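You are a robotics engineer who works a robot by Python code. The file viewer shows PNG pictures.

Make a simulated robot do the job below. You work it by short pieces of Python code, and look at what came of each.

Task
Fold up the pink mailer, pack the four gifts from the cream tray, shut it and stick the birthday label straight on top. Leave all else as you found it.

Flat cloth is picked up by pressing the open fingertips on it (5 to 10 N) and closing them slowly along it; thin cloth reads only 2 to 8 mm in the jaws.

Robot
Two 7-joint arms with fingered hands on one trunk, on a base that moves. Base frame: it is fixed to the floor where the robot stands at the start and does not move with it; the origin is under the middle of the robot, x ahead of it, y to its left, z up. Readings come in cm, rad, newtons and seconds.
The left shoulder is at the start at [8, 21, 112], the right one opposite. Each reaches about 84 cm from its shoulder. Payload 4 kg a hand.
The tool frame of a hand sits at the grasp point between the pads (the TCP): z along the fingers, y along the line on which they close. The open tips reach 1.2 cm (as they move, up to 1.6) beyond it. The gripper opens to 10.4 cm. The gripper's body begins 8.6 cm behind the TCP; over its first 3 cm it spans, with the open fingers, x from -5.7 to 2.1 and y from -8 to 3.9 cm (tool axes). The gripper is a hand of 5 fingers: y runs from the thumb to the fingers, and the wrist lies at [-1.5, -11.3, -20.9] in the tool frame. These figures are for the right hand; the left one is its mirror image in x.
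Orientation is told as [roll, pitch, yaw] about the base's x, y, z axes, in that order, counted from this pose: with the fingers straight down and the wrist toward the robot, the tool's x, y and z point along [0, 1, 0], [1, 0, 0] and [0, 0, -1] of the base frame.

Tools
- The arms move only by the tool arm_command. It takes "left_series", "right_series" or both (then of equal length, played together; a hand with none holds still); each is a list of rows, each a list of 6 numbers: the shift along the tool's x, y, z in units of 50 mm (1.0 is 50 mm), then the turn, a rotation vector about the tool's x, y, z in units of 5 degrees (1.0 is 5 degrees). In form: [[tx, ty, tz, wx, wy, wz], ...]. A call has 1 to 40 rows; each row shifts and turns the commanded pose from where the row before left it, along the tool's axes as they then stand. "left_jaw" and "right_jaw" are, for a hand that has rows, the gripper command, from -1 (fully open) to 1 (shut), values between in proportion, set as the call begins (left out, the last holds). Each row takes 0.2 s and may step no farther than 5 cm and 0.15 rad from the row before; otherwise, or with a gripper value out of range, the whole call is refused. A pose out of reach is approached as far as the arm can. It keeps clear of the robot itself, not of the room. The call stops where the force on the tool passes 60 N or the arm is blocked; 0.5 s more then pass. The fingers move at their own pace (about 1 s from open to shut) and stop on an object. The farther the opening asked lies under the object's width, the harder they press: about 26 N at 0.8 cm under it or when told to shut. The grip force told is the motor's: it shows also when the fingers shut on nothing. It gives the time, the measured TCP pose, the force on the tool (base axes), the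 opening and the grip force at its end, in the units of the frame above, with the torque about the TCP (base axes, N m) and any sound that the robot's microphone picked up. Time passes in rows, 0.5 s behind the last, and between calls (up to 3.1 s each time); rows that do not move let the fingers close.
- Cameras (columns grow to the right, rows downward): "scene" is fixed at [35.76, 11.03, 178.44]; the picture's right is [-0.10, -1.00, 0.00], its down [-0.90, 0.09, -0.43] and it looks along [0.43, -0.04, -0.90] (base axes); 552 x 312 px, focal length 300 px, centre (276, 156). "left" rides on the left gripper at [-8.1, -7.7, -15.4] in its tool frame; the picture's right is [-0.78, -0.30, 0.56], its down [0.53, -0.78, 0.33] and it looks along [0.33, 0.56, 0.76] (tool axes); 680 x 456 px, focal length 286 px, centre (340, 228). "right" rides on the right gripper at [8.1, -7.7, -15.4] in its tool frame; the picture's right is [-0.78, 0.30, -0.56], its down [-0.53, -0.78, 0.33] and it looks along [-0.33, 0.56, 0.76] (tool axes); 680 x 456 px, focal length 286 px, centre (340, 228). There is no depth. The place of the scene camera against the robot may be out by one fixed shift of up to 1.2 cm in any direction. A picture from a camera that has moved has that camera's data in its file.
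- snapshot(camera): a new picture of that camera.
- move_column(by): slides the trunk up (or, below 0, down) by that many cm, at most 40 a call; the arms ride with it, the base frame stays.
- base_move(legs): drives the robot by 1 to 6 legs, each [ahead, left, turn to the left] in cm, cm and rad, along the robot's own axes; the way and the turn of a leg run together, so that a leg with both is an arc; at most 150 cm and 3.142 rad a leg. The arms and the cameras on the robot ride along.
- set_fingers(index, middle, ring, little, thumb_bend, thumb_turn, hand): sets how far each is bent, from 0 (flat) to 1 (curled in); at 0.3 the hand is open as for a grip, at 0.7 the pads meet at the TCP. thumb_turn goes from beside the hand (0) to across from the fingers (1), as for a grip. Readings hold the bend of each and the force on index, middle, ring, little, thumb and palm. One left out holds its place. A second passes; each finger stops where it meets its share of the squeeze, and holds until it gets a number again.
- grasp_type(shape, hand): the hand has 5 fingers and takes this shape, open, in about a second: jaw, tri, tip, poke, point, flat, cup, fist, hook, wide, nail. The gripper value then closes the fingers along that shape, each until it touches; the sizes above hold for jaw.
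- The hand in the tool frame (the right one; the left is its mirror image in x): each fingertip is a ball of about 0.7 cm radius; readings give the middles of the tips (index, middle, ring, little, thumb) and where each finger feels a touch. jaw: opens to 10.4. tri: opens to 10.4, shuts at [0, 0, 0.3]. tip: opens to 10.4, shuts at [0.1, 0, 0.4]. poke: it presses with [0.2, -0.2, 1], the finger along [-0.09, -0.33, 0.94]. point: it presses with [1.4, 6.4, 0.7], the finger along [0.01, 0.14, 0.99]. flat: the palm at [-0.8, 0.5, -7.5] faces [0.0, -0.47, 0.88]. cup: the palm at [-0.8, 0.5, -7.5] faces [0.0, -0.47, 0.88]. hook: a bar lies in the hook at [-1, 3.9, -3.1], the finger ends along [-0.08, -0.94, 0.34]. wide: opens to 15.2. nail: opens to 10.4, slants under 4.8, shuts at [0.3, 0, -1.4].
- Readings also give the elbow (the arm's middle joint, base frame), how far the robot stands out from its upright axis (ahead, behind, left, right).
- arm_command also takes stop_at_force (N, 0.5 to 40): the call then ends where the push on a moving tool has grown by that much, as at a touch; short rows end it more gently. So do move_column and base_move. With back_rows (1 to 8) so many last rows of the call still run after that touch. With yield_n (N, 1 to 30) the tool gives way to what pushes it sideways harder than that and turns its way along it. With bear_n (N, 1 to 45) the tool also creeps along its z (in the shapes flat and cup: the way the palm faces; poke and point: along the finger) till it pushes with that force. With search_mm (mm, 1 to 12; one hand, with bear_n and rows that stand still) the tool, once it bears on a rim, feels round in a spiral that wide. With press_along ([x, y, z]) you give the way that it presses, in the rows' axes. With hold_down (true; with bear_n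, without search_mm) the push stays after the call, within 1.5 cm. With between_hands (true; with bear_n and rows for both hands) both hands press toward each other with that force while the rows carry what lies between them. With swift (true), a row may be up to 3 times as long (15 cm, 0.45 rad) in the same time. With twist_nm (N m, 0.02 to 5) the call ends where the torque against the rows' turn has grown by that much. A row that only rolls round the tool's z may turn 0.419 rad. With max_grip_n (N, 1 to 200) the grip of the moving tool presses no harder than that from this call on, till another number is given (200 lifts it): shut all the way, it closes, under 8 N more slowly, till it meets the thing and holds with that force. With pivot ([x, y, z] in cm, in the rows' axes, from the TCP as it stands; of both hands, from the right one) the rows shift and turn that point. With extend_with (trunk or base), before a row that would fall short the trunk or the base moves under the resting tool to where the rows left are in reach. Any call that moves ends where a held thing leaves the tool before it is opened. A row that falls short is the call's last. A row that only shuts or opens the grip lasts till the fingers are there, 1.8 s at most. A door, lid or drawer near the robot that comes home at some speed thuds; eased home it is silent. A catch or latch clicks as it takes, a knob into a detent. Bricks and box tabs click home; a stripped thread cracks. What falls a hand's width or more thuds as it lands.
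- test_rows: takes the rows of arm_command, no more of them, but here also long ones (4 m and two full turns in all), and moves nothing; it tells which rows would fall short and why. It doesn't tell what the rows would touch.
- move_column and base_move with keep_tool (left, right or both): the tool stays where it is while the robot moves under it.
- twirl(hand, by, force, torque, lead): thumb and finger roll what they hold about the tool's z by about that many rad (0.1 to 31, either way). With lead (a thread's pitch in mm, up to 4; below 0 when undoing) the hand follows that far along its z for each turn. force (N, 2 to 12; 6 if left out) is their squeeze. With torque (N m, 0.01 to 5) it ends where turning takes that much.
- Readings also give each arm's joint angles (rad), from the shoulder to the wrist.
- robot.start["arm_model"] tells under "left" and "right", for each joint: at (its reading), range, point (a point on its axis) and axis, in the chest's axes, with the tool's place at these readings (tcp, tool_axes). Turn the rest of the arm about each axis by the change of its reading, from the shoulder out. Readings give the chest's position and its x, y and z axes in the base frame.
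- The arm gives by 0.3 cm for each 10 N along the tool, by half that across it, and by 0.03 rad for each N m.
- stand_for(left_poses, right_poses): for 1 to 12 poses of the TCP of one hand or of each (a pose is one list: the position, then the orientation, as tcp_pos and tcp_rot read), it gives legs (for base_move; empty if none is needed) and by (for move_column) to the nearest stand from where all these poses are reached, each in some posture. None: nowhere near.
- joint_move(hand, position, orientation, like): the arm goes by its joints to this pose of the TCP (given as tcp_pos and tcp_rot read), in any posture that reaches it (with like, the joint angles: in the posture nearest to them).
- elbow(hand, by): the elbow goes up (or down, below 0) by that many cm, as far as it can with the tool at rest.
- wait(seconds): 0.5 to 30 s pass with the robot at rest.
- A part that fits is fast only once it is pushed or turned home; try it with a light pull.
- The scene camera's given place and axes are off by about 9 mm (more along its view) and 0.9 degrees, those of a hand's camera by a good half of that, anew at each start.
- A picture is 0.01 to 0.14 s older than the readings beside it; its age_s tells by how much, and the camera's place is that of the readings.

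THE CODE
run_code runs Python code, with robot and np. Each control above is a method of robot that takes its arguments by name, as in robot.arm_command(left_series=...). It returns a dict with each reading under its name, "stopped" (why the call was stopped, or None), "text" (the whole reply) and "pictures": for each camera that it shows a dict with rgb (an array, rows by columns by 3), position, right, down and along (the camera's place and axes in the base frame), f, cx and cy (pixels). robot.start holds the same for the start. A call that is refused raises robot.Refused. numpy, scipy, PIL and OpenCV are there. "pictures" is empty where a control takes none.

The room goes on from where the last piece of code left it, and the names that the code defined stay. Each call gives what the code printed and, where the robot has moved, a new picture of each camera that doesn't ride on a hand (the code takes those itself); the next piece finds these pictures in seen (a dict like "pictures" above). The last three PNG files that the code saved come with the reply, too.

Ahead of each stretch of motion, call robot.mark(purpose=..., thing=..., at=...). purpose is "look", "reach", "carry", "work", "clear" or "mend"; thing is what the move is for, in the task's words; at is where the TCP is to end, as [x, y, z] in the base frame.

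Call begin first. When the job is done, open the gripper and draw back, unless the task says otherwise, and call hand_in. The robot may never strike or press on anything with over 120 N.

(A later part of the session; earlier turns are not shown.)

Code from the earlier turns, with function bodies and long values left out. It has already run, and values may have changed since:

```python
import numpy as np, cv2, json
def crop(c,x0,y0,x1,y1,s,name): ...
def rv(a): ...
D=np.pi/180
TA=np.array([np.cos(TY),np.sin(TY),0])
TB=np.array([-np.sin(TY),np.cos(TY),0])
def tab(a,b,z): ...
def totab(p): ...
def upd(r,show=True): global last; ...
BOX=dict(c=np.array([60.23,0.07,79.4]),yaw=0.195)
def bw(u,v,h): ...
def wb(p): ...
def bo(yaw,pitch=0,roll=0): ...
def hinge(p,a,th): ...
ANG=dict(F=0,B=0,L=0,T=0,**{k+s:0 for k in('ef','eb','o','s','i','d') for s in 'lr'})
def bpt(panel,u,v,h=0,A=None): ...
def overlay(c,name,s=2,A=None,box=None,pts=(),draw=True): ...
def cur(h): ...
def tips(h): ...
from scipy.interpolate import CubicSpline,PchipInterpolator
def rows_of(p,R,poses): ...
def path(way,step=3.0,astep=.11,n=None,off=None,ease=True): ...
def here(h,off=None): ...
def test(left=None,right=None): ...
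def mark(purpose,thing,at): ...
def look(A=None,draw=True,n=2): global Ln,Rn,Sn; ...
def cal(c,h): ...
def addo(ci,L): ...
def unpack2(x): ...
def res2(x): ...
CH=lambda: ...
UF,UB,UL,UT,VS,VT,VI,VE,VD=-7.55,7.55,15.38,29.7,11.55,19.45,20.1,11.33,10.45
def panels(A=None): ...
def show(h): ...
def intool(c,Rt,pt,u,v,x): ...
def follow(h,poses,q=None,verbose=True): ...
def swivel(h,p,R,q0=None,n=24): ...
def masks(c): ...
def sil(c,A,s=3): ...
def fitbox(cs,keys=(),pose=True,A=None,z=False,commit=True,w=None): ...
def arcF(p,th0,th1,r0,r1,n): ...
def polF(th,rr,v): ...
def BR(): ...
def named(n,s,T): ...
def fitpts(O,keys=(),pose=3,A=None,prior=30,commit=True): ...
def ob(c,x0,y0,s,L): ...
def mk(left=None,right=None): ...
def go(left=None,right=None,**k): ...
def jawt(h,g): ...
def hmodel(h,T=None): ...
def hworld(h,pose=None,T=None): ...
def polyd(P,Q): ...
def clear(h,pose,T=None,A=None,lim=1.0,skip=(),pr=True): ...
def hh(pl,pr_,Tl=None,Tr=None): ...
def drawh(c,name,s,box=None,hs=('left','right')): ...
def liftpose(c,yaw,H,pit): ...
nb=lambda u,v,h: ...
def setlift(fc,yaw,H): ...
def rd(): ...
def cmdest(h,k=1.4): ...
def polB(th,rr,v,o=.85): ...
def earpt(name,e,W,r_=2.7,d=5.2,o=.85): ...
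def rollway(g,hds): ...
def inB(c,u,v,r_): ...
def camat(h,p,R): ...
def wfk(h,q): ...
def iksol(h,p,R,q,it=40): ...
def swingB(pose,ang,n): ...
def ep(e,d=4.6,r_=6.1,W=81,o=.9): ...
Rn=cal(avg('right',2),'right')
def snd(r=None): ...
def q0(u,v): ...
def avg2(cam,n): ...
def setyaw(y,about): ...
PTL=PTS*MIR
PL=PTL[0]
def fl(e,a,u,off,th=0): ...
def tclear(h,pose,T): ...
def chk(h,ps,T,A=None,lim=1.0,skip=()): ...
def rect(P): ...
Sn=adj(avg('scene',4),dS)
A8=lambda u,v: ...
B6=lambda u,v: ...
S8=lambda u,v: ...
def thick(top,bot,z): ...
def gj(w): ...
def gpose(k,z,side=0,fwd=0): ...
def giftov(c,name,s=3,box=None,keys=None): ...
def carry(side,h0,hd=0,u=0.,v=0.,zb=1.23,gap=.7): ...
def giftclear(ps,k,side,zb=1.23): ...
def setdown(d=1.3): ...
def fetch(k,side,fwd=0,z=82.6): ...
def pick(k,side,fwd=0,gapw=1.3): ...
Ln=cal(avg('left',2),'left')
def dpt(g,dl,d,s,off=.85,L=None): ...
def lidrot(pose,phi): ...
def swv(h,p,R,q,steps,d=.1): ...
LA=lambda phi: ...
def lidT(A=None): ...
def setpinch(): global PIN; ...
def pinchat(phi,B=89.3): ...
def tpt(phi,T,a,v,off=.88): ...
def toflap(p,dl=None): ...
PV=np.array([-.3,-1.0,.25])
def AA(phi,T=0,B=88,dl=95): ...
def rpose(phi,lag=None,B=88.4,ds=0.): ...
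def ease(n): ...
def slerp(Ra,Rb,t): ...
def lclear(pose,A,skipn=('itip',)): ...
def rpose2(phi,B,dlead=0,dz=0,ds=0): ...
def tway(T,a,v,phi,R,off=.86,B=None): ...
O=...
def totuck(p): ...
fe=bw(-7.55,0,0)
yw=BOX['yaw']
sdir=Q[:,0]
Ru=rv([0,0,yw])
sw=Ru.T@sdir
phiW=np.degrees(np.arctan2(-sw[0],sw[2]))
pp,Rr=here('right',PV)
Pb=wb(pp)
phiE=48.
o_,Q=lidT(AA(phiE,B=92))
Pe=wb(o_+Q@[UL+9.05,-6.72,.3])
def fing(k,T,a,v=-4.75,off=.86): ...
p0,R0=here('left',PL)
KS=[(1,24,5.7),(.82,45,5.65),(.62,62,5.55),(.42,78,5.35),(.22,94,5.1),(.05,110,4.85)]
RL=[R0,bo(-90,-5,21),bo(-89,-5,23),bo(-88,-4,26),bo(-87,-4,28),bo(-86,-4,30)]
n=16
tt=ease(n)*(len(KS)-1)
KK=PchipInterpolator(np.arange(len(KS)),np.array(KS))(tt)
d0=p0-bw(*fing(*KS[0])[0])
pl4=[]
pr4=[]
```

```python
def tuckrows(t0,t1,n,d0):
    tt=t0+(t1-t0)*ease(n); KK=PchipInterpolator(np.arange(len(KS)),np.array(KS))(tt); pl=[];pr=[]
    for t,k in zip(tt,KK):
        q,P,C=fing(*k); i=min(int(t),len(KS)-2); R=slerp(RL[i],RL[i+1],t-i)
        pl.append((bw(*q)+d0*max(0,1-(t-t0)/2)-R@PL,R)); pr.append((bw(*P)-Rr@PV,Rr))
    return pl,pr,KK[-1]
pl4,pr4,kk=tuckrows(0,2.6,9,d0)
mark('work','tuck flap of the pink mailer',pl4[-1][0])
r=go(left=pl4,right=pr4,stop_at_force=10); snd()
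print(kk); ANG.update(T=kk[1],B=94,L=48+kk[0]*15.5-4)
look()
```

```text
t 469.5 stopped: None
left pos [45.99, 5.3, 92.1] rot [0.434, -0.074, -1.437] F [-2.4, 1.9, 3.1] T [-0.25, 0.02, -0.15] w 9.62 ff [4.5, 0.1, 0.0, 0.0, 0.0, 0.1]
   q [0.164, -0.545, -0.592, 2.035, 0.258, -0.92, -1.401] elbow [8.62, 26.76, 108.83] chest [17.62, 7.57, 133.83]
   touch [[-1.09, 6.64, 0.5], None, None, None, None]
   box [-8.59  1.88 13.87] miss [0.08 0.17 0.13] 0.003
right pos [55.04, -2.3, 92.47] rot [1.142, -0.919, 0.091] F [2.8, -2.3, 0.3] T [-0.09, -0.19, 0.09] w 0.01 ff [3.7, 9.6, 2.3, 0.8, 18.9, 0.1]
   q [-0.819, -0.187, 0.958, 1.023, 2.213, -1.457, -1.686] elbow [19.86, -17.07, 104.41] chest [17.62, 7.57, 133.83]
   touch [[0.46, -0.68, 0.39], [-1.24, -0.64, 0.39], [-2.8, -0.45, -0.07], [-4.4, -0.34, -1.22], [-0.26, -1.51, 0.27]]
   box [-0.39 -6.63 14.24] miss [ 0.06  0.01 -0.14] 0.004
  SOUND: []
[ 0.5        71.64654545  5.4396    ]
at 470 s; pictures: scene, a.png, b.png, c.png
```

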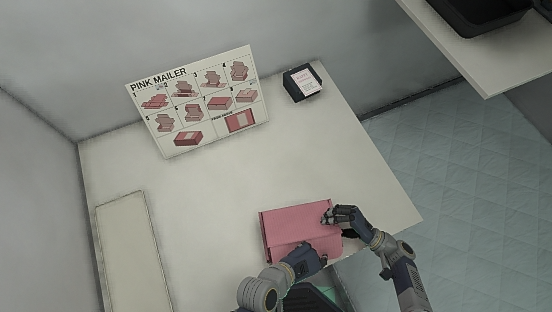

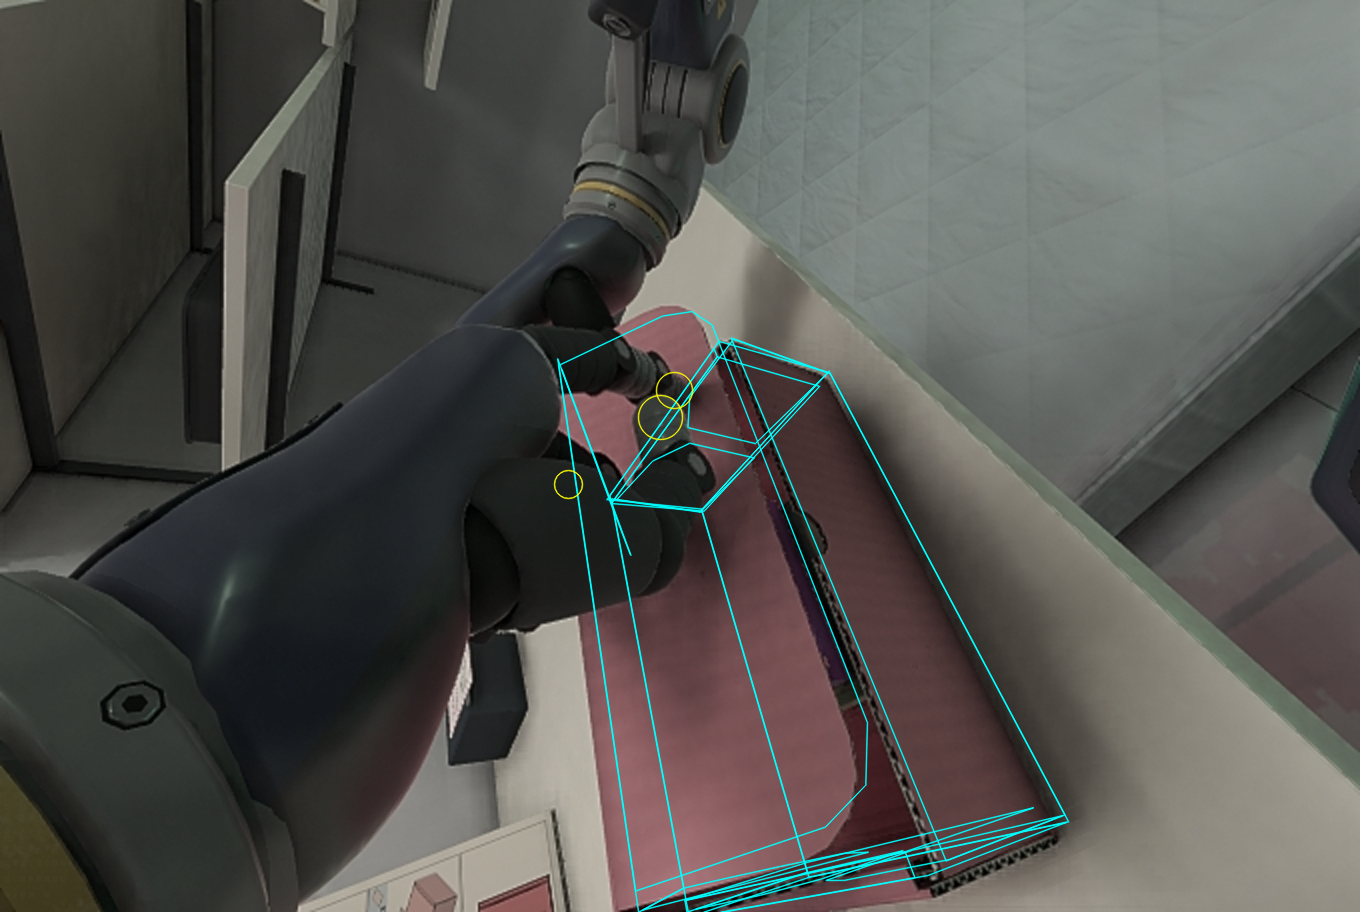

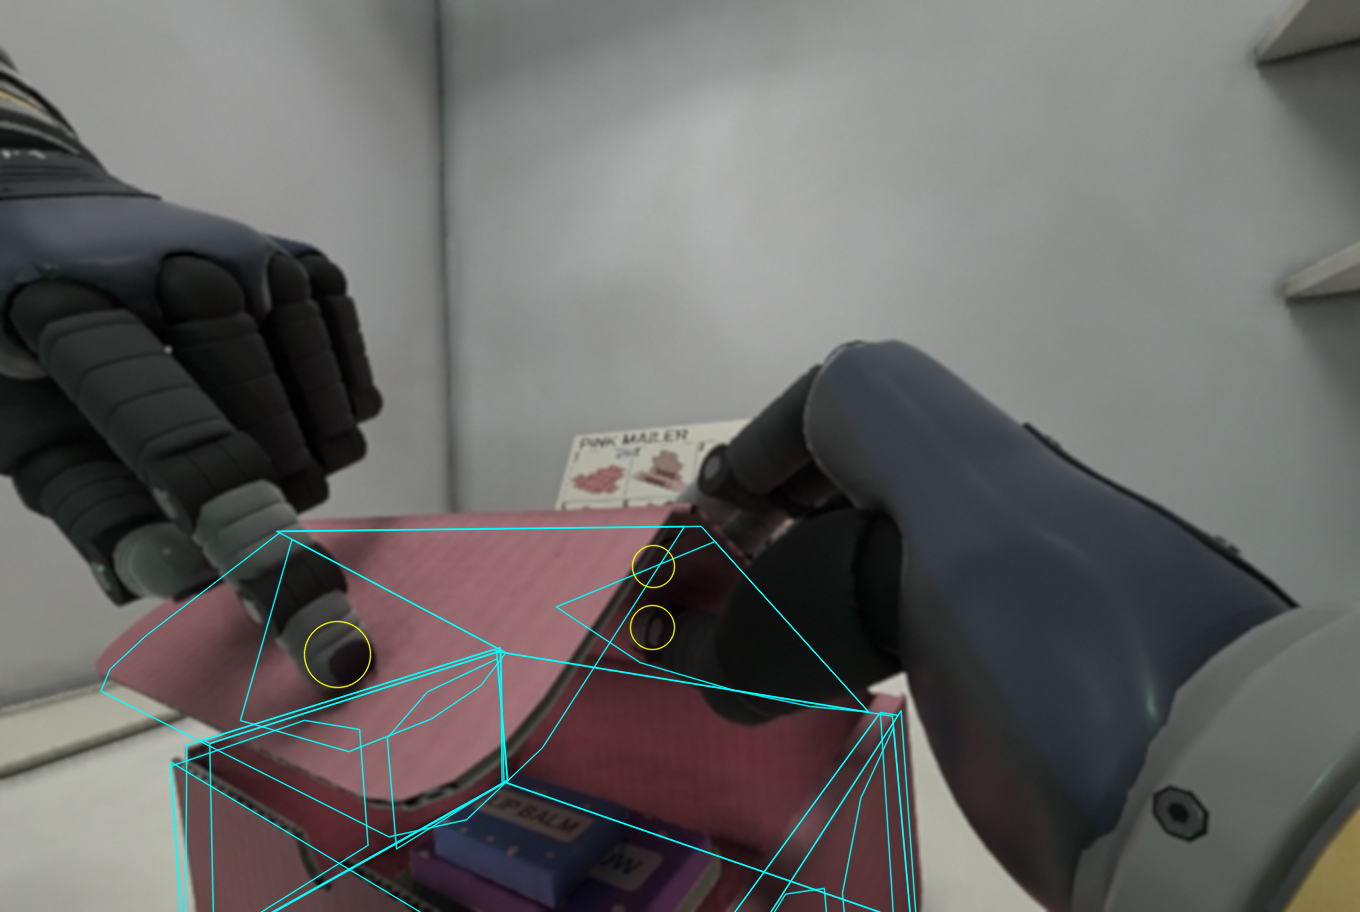

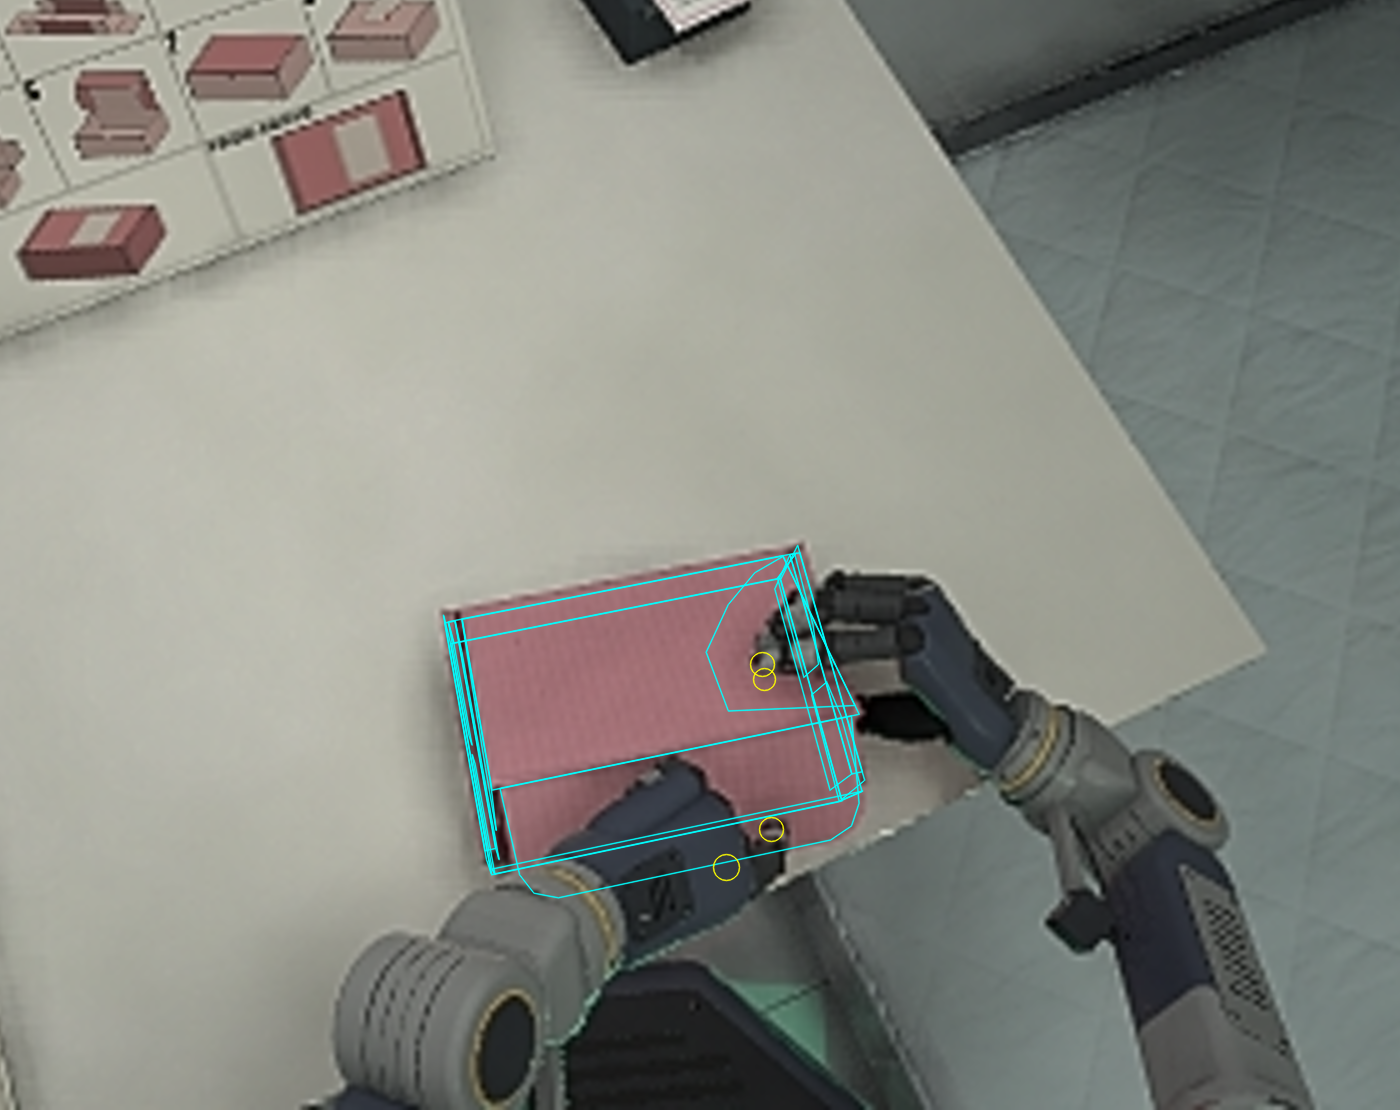

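```python
pl5,pr5,kk=tuckrows(2.6,5,9,np.zeros(3))
mark('work','tuck flap of the pink mailer',pl5[-1][0])
r=go(left=pl5,right=pr5,stop_at_force=10); snd()
print(kk); ANG.update(T=kk[1],B=92,L=48+kk[0]*15.5-2)
look()
```

```text
t 472.0 stopped: None
left pos [49.36, 5.47, 91.43] rot [0.522, -0.061, -1.398] F [-2.4, 0.4, 2.2] T [-0.13, 0.0, -0.21] w 9.62 ff [3.7, 0.0, 0.0, 0.0, 0.0, 0.0]
   q [0.209, -0.492, -0.63, 1.965, 0.213, -0.822, -1.396] elbow [10.27, 26.7, 108.13] chest [17.65, 7.53, 133.83]
   touch [[-1.19, 6.84, 0.51], None, None, None, None]
   box [-5.22  1.7  13.2 ] miss [ 0.12 -0.06 -0.08] 0.01
right pos [56.03, -2.38, 92.89] rot [1.144, -0.914, 0.086] F [3.1, -1.5, 0.4] T [-0.02, -0.13, 0.01] w 0.01 ff [8.4, 7.7, 0.4, 0.1, 17.5, 0.0]
   q [-0.866, -0.166, 1.023, 1.028, 2.19, -1.449, -1.66] elbow [20.31, -17.13, 104.45] chest [17.65, 7.53, 133.83]
   touch [[0.79, -0.42, 0.3], [-1.07, -0.66, 0.29], [-2.59, -0.72, -0.09], None, [0.29, -1.4, 0.41]]
   box [ 0.58 -6.82 14.66] miss [ 0.06 -0.17  0.01] 0.009
  SOUND: []
[  0.05 110.     4.85]
at 472 s; pictures: scene, a.png, b.png, c.png
```

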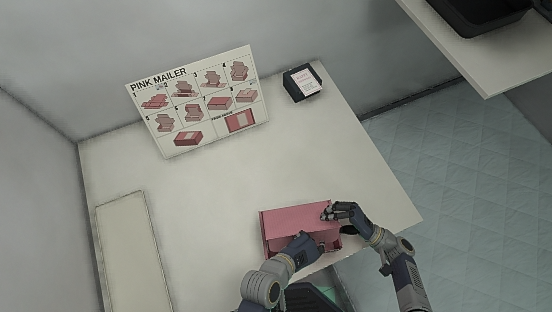

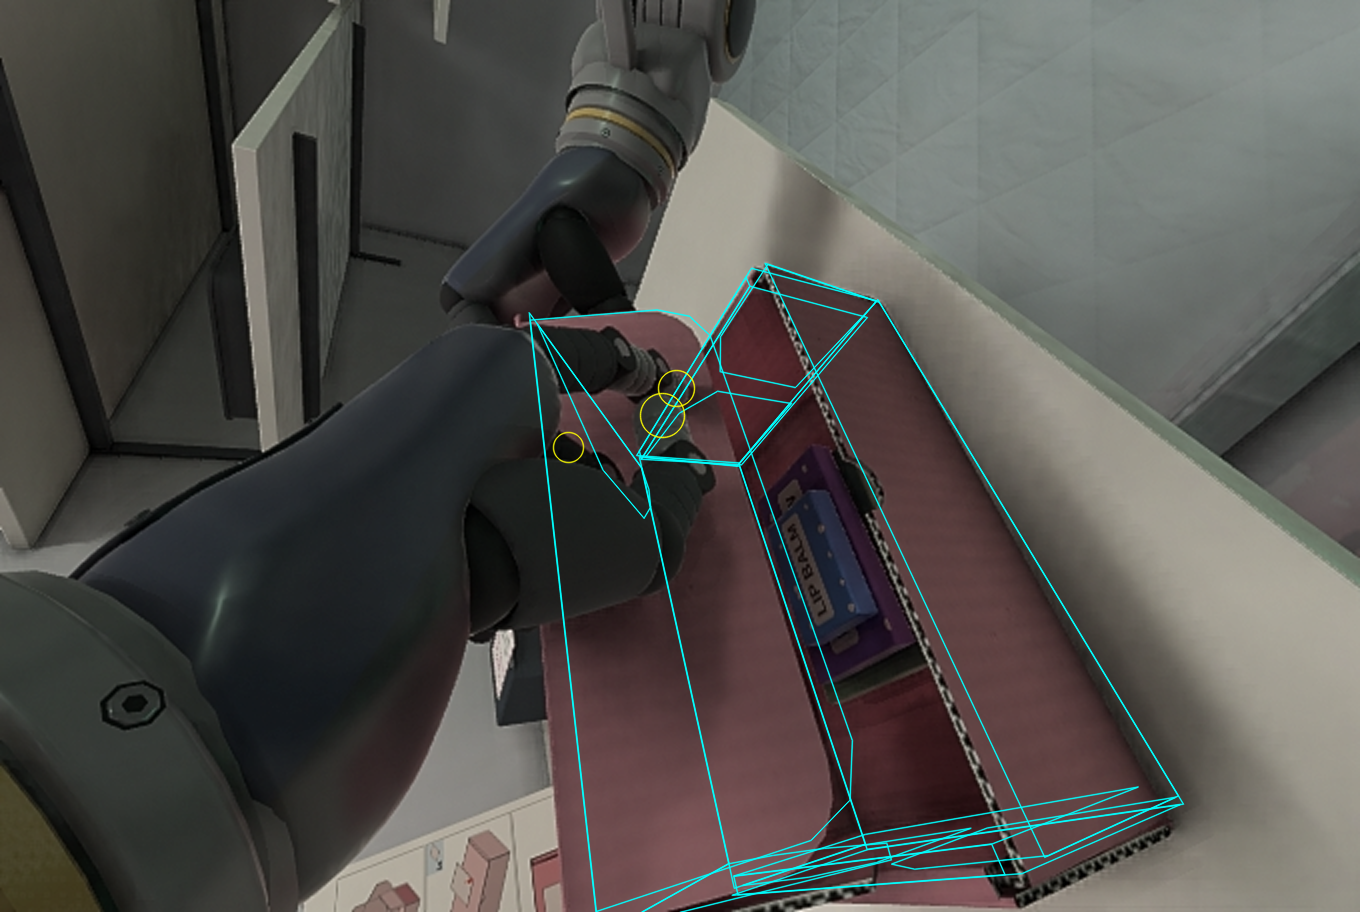

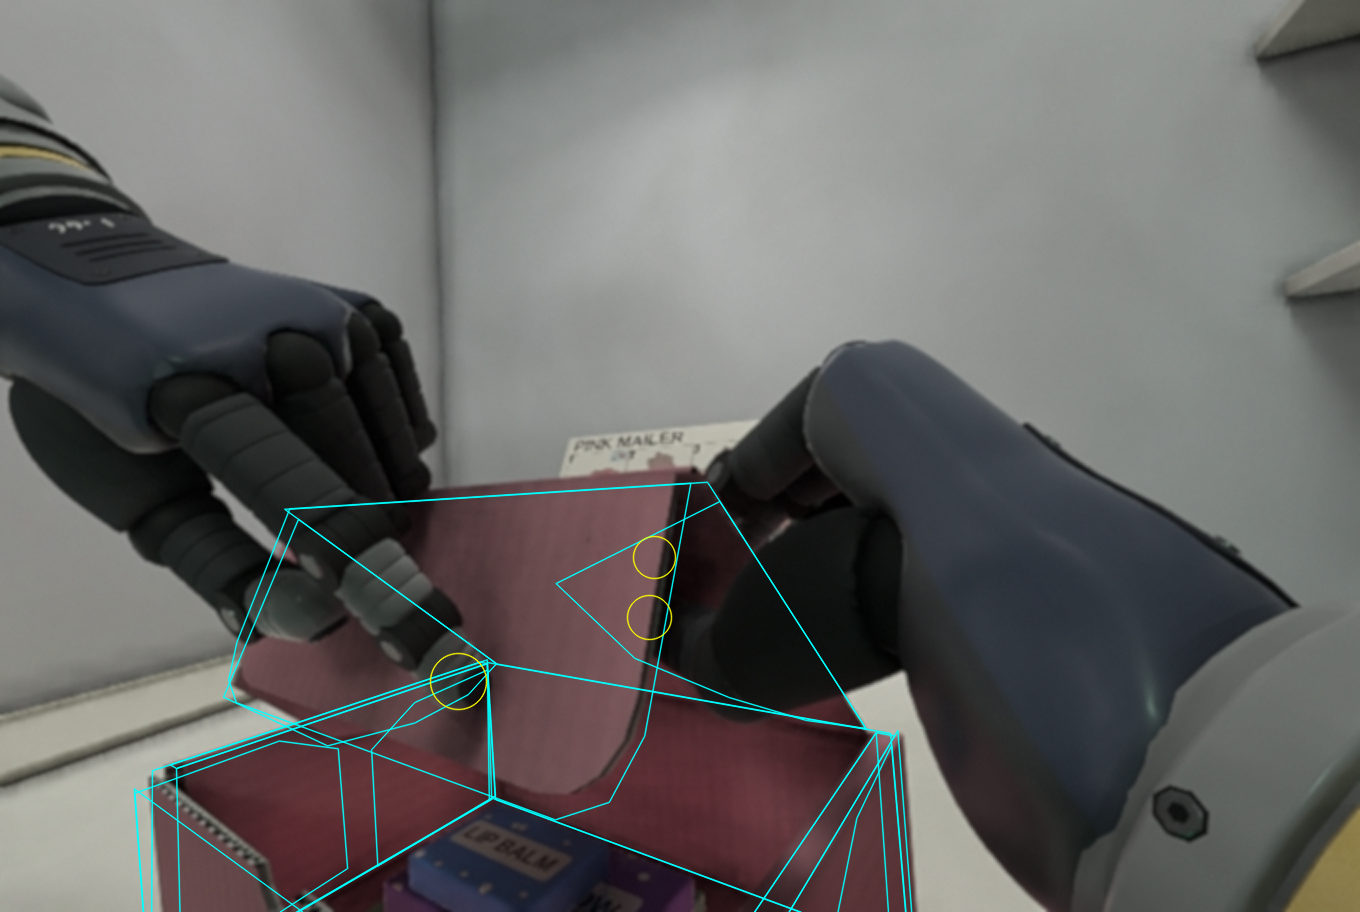

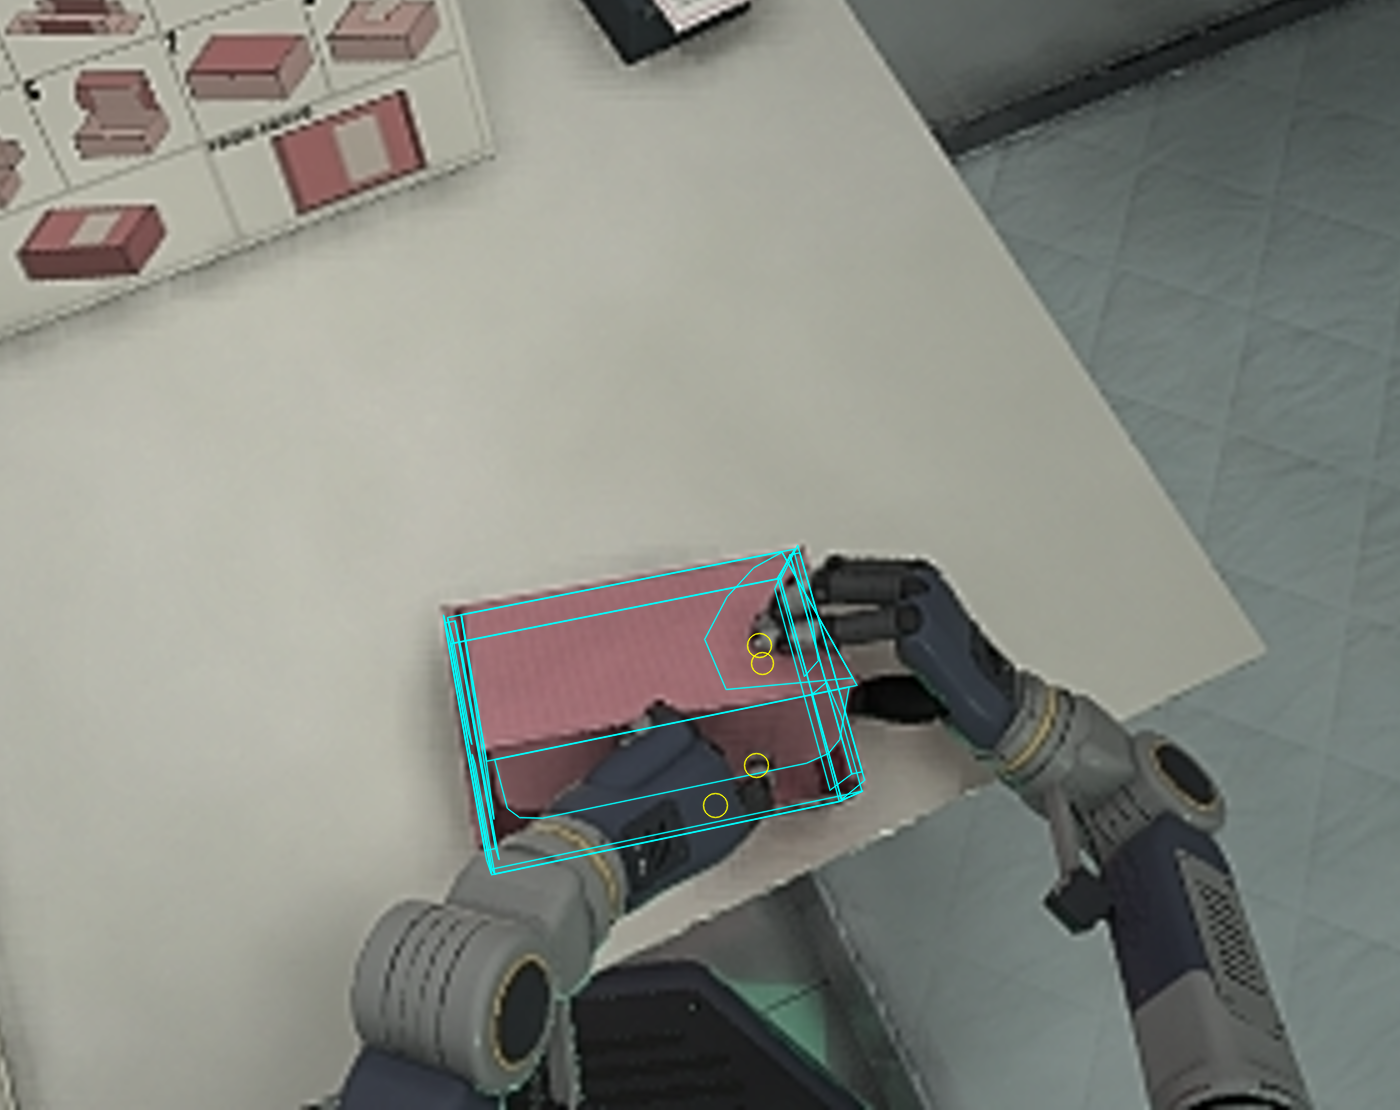

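```python
crop(Rn,50,220,270,456,5,'a.png'); crop(Rn,250,220,480,456,5,'b.png'); crop(Ln,240,120,620,456,3,'c.png')
```

```text
at 472 s; pictures: a.png, b.png, c.png
```

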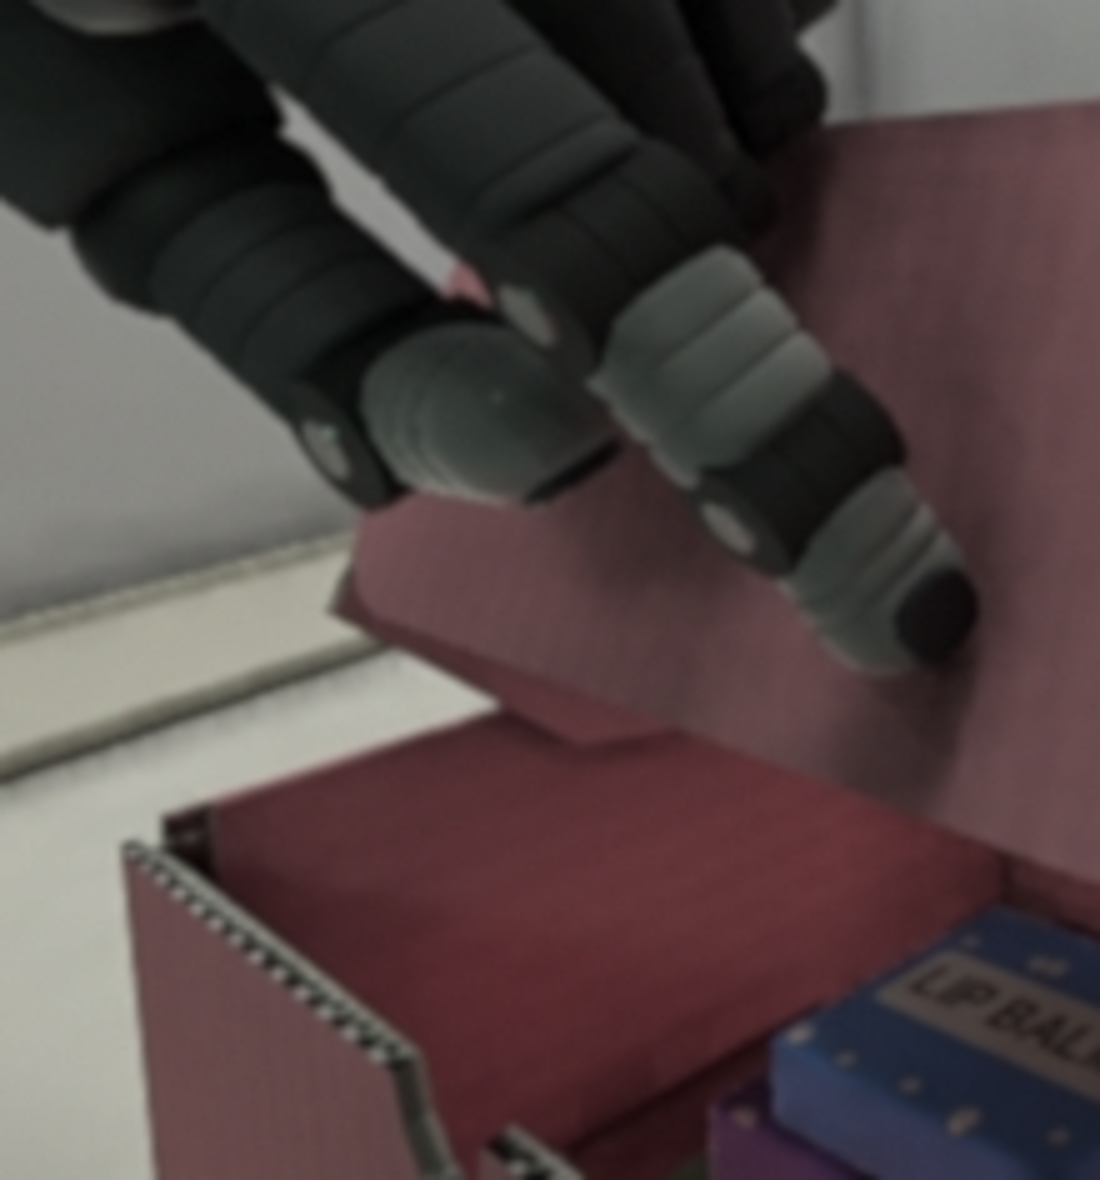

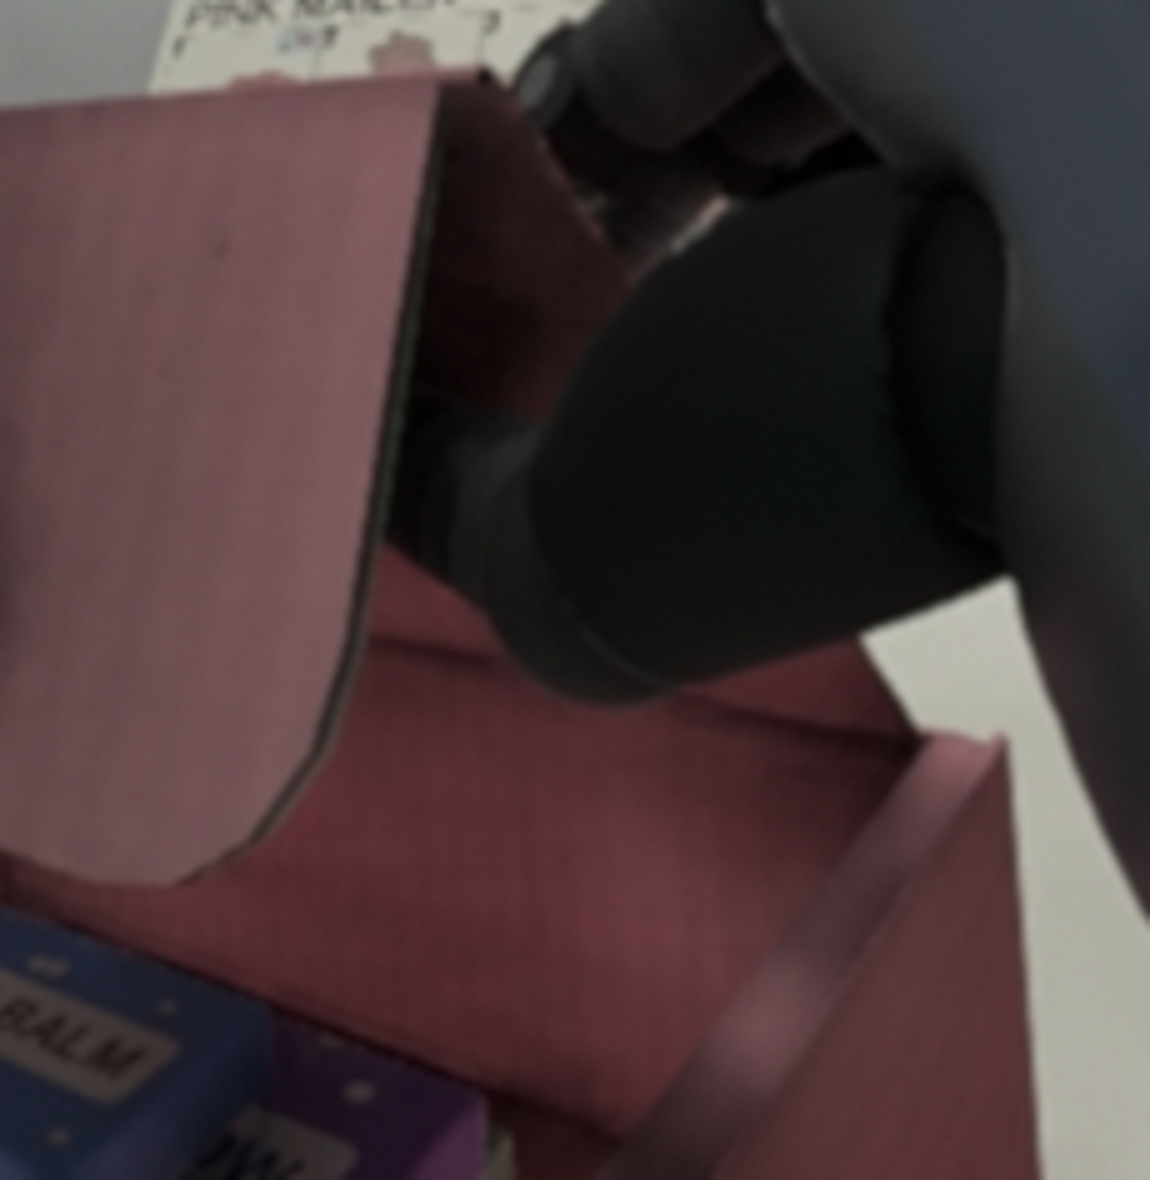

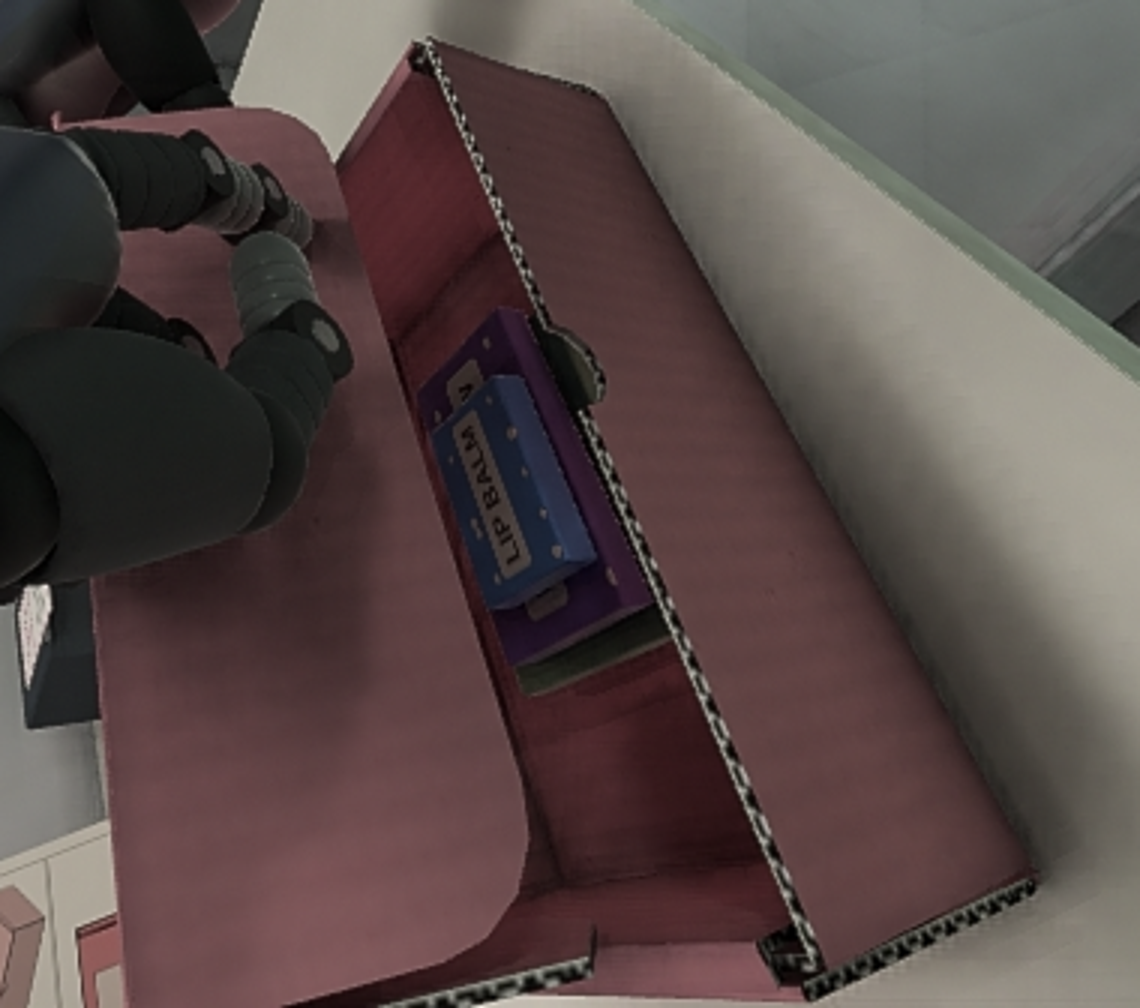

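```python
O=ob(Sn,170,90,5,[('tb',1,441,606),('tb',-1,803,546)])+ob(Rn,50,220,5,[('dA',1,332,612),('dB',1,578,746),('fw',1,130,848),('tf',1,166,820),('fn',1,408,1052),('fn',-1,502,1135),('tuck',1,462,272)])+ob(Rn,250,220,5,[('tuck',-1,484,78),('notch',-1,922,742),('tb',-1,1000,740)])+ob(Ln,240,120,3,[('fw',-1,428,42),('fw',1,816,965),('sf',1,1036,880),('sf',-1,604,98),('dA',1,592,965),('fn',-1,544,322),('fn',1,583,410),('tf',1,806,995),('tuck',-1,56,118)])
a=fitpts(O,keys=('B','L','dl','F'),pose=6,commit=False)
a=fitpts(O,keys=('B','L','dl','F'),pose=3)
o_,Q=lidT(); print('pinch',Q.T@(here('right',PV)[0]-o_)-[UL,0,0],'in lid',np.array([Q.T@(p-o_)-[UL,0,0] for p in tips('right')]).round(2))
from scipy.optimize import brentq
def fz(T):
    ANG['T']=T; return totuck(tips('left')[0])[2]+.84
T=brentq(fz,80,130); ANG['T']=T; print('T',T,'finger',totuck(tips('left')[0]),'tip',wb(bpt('T',37,0)),'wall top',wb(bpt('F',-15.11,0)))
overlay(Ln,'a.png');overlay(Rn,'b.png')
```

```text
rms cm 0.41 c [54.85  4.52 78.22] yaw 0.074 tilt deg [ 0.4 -0.4] {'B': '94+-1', 'L': '43+-1', 'dl': '88+-1', 'F': '87+-1'}
  worst [('tuck', 1, np.float64(2.43)), ('sf', 1, np.float64(0.56)), ('tf', 1, np.float64(0.32)), ('tb', -1, np.float64(0.3))]
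rms cm 0.41 c [54.89  4.57 78.23] yaw 0.075 tilt deg [0. 0.] {'B': '94+-1', 'L': '44+-1', 'dl': '88+-1', 'F': '87+-1'}
  worst [('tuck', 1, np.float64(2.45)), ('sf', 1, np.float64(0.48)), ('tuck', -1, np.float64(0.36)), ('tf', 1, np.float64(0.34))]
pinch [ 8.9152706  -6.91792647  0.30522808] in lid [[ 9.93 -6.41 -0.64]
 [ 8.21 -7.11 -0.59]
 [ 6.97 -8.22 -0.81]
 [ 6.08 -9.9  -1.08]
 [ 9.27 -6.64  1.1 ]]
T 113.25693657148044 finger [ 5.34 -5.04 -0.84] tip [-5.89507858 -0.         10.64576533] wall top [-7.89372643 -0.          7.55218195]
at 472 s; pictures: a.png, b.png
```

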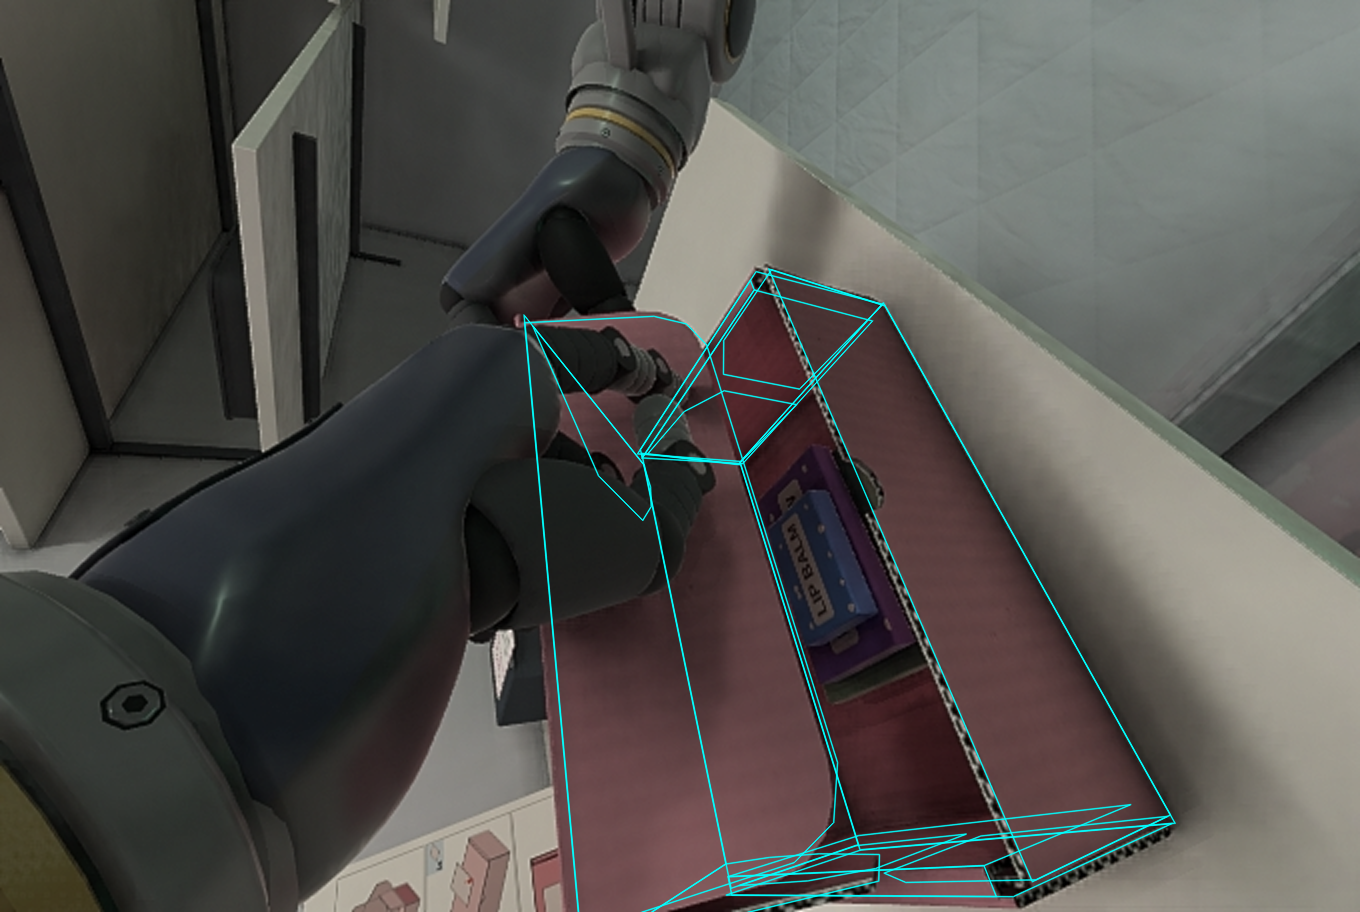

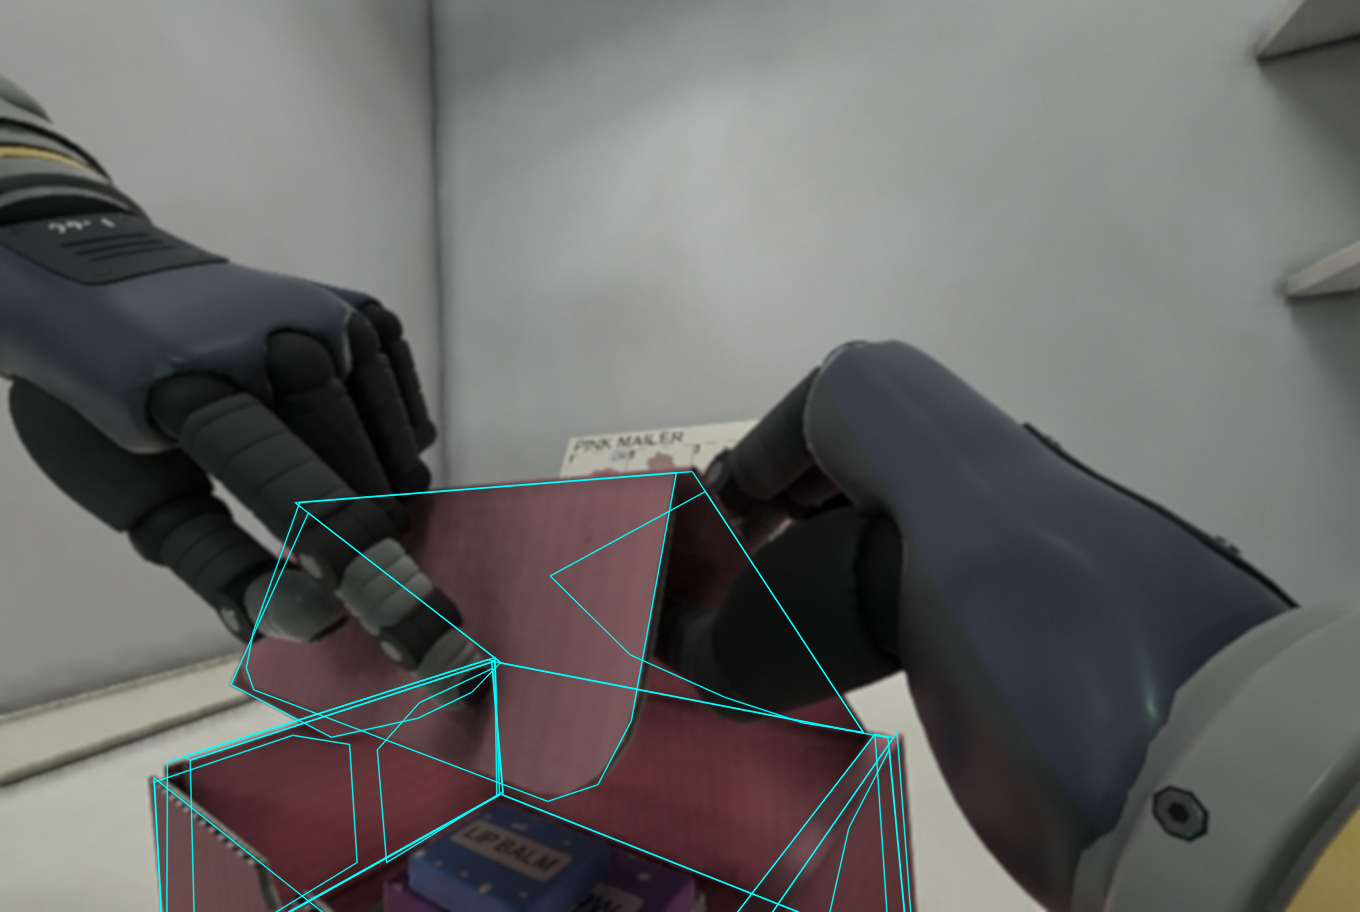

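```python
o_,Q=lidT(); pp,Rr=here('right',PV); PINP=Q.T@(pp-o_); phiN=ANG['B']+ANG['L']-90; BN=ANG['B']; RHN=Rr.copy(); T0=ANG['T']; f0=totuck(tips('left')[0])
n=11; e=ease(n); phiE=66.5
ph=phiN+(phiE-phiN)*e
pr6=[rpose2(f,BN-.5*t,-4*t) for f,t in zip(ph,e)]
A6=[AA(f-1*t,T0+(110-T0)*t,B=BN-.5*t,dl=88) for f,t in zip(ph,e)]
p0,R0=here('left',PL); d0=p0-bpt('T',UT+f0[0],f0[1],f0[2]); Re=bo(-83,-5,35)
pl6=[(bpt('T',UT+f0[0]+(4.25-f0[0])*t,f0[1],f0[2],A)+d0-slerp(R0,Re,t)@PL,slerp(R0,Re,t)) for t,A in zip(e,A6)]
follow('left',pl6);follow('right',pr6);print(robot.test_rows(**mk(pl6,pr6))['text'][:60])
chk('left',pl6,PTL,A6,lim=1.5);chk('right',pr6,None,A6,lim=1.5,skip=('L','dr')); print(min(hh(a,b,PTL,None) for a,b in zip(pl6,pr6)),lclear(pl6[-1],A6[-1]))
print([wb(bpt('T',37,0,0,A))[[0,2]].round(2).tolist() for A in A6]); print(wb(pl6[-1][0]+pl6[-1][1]@PL))
```

```text
left min margin 0.57 joint 2 at row 10; maxerr 0.0 end q [ 0.12 -0.58 -0.55  1.85  0.28 -0.53 -1.52] elbow [  8.  27. 110.] elbow zmin 108 bmax -50
right min margin 0.03 joint 6 at row 10; maxerr 0.0 end q [-0.46  0.17  1.32  0.65  1.53 -1.97 -1.97] elbow [ 29. -10. 104.] elbow zmin 104 bmax -91
every row is in reach
left fingertips at the last pose, as n
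left clear {'T': (0.1, 'itip', 7), 'L': (1.3, 'rf', 4)}
right clear {'T': (0.5, 'thumb', 0), 'or': (0.4, 'thumb', 10), 'sr': (0.3, 'thumb', 10), 'ir': (0.3, 'thumb', 10), 'efr': (0.8, 'thumb', 10)}
(np.float64(3.4), 'itip', 'thumb') (1.4, 'T', 'rf')
[[-5.96, 10.42], [-6.05, 10.11], [-6.14, 9.73], [-6.23, 9.3], [-6.31, 8.84], [-6.38, 8.36], [-6.43, 7.9], [-6.46, 7.45], [-6.48, 7.06], [-6.48, 6.72], [-6.48, 6.48]]
[-7.05822423 -5.2224842   9.77008021]
at 472 s; pictures: scene
```

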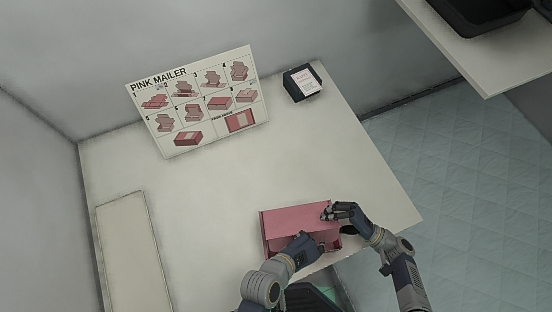

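```python
Tk0=T0
cb=np.array([52.55,4.34,0]);Rb_=rv([0,0,.105]);est=[]
for (u,v),(a_,b_) in zip([(-7.7,11.7),(7.7,11.7),(-7.7,-11.7),(7.7,-11.7)],[(5.3,52.5),(20.4,49.4),(.6,29.6),(15.7,26.5)]):
    est.append(cb+Rb_@[u,v,0]-a_*TA-b_*TB)
T0=np.mean(est,0);T0[2]=0;print(np.round(est,2),T0)
for phiE,dl_ in((66.5,-4),(66,-6),(66,-8)):
    ph=phiN+(phiE-phiN)*e
    pr6=[rpose2(f,BN-.5*t,dl_*t) for f,t in zip(ph,e)]
    follow('right',pr6);chk('right',pr6,None,A6,lim=1.5,skip=('L','dr','T'));print(tclear('right',pr6[-1],None))
```

```text
[[ 54.53 -36.47   0.  ]
 [ 54.52 -36.48   0.  ]
 [ 54.52 -36.49   0.  ]
 [ 54.51 -36.5    0.  ]] [ 54.51866903 -36.48431068   0.        ]
right min margin 0.03 joint 6 at row 10; maxerr 0.0 end q [-0.46  0.17  1.32  0.65  1.53 -1.97 -1.97] elbow [ 29. -10. 104.] elbow zmin 104 bmax 34
right clear {'or': (0.4, 'thumb', 10), 'sr': (0.3, 'thumb', 10), 'ir': (0.3, 'thumb', 10), 'efr': (0.8, 'thumb', 10)}
(np.float64(2.1), 'wrist')
right min margin 0.09 joint 6 at row 10; maxerr 0.0 end q [-0.57  0.14  1.35  0.7   1.61 -1.92 -1.91] elbow [ 27. -10. 104.] elbow zmin 104 bmax 34
right clear {'or': (0.6, 'thumb', 10), 'sr': (0.5, 'thumb', 10), 'ir': (0.5, 'thumb', 10), 'efr': (1.0, 'thumb', 10)}
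(np.float64(2.6), 'wrist')
right min margin 0.14 joint 6 at row 10; maxerr 0.0 end q [-0.66  0.11  1.37  0.73  1.68 -1.87 -1.87] elbow [ 26. -10. 104.] elbow zmin 104 bmax 34
right clear {'or': (0.7, 'thumb', 10), 'sr': (0.6, 'thumb', 10), 'ir': (0.6, 'thumb', 10), 'efr': (1.1, 'thumb', 10)}
(np.float64(3.1), 'wrist')
at 472 s; pictures: none, as the robot has not moved
```

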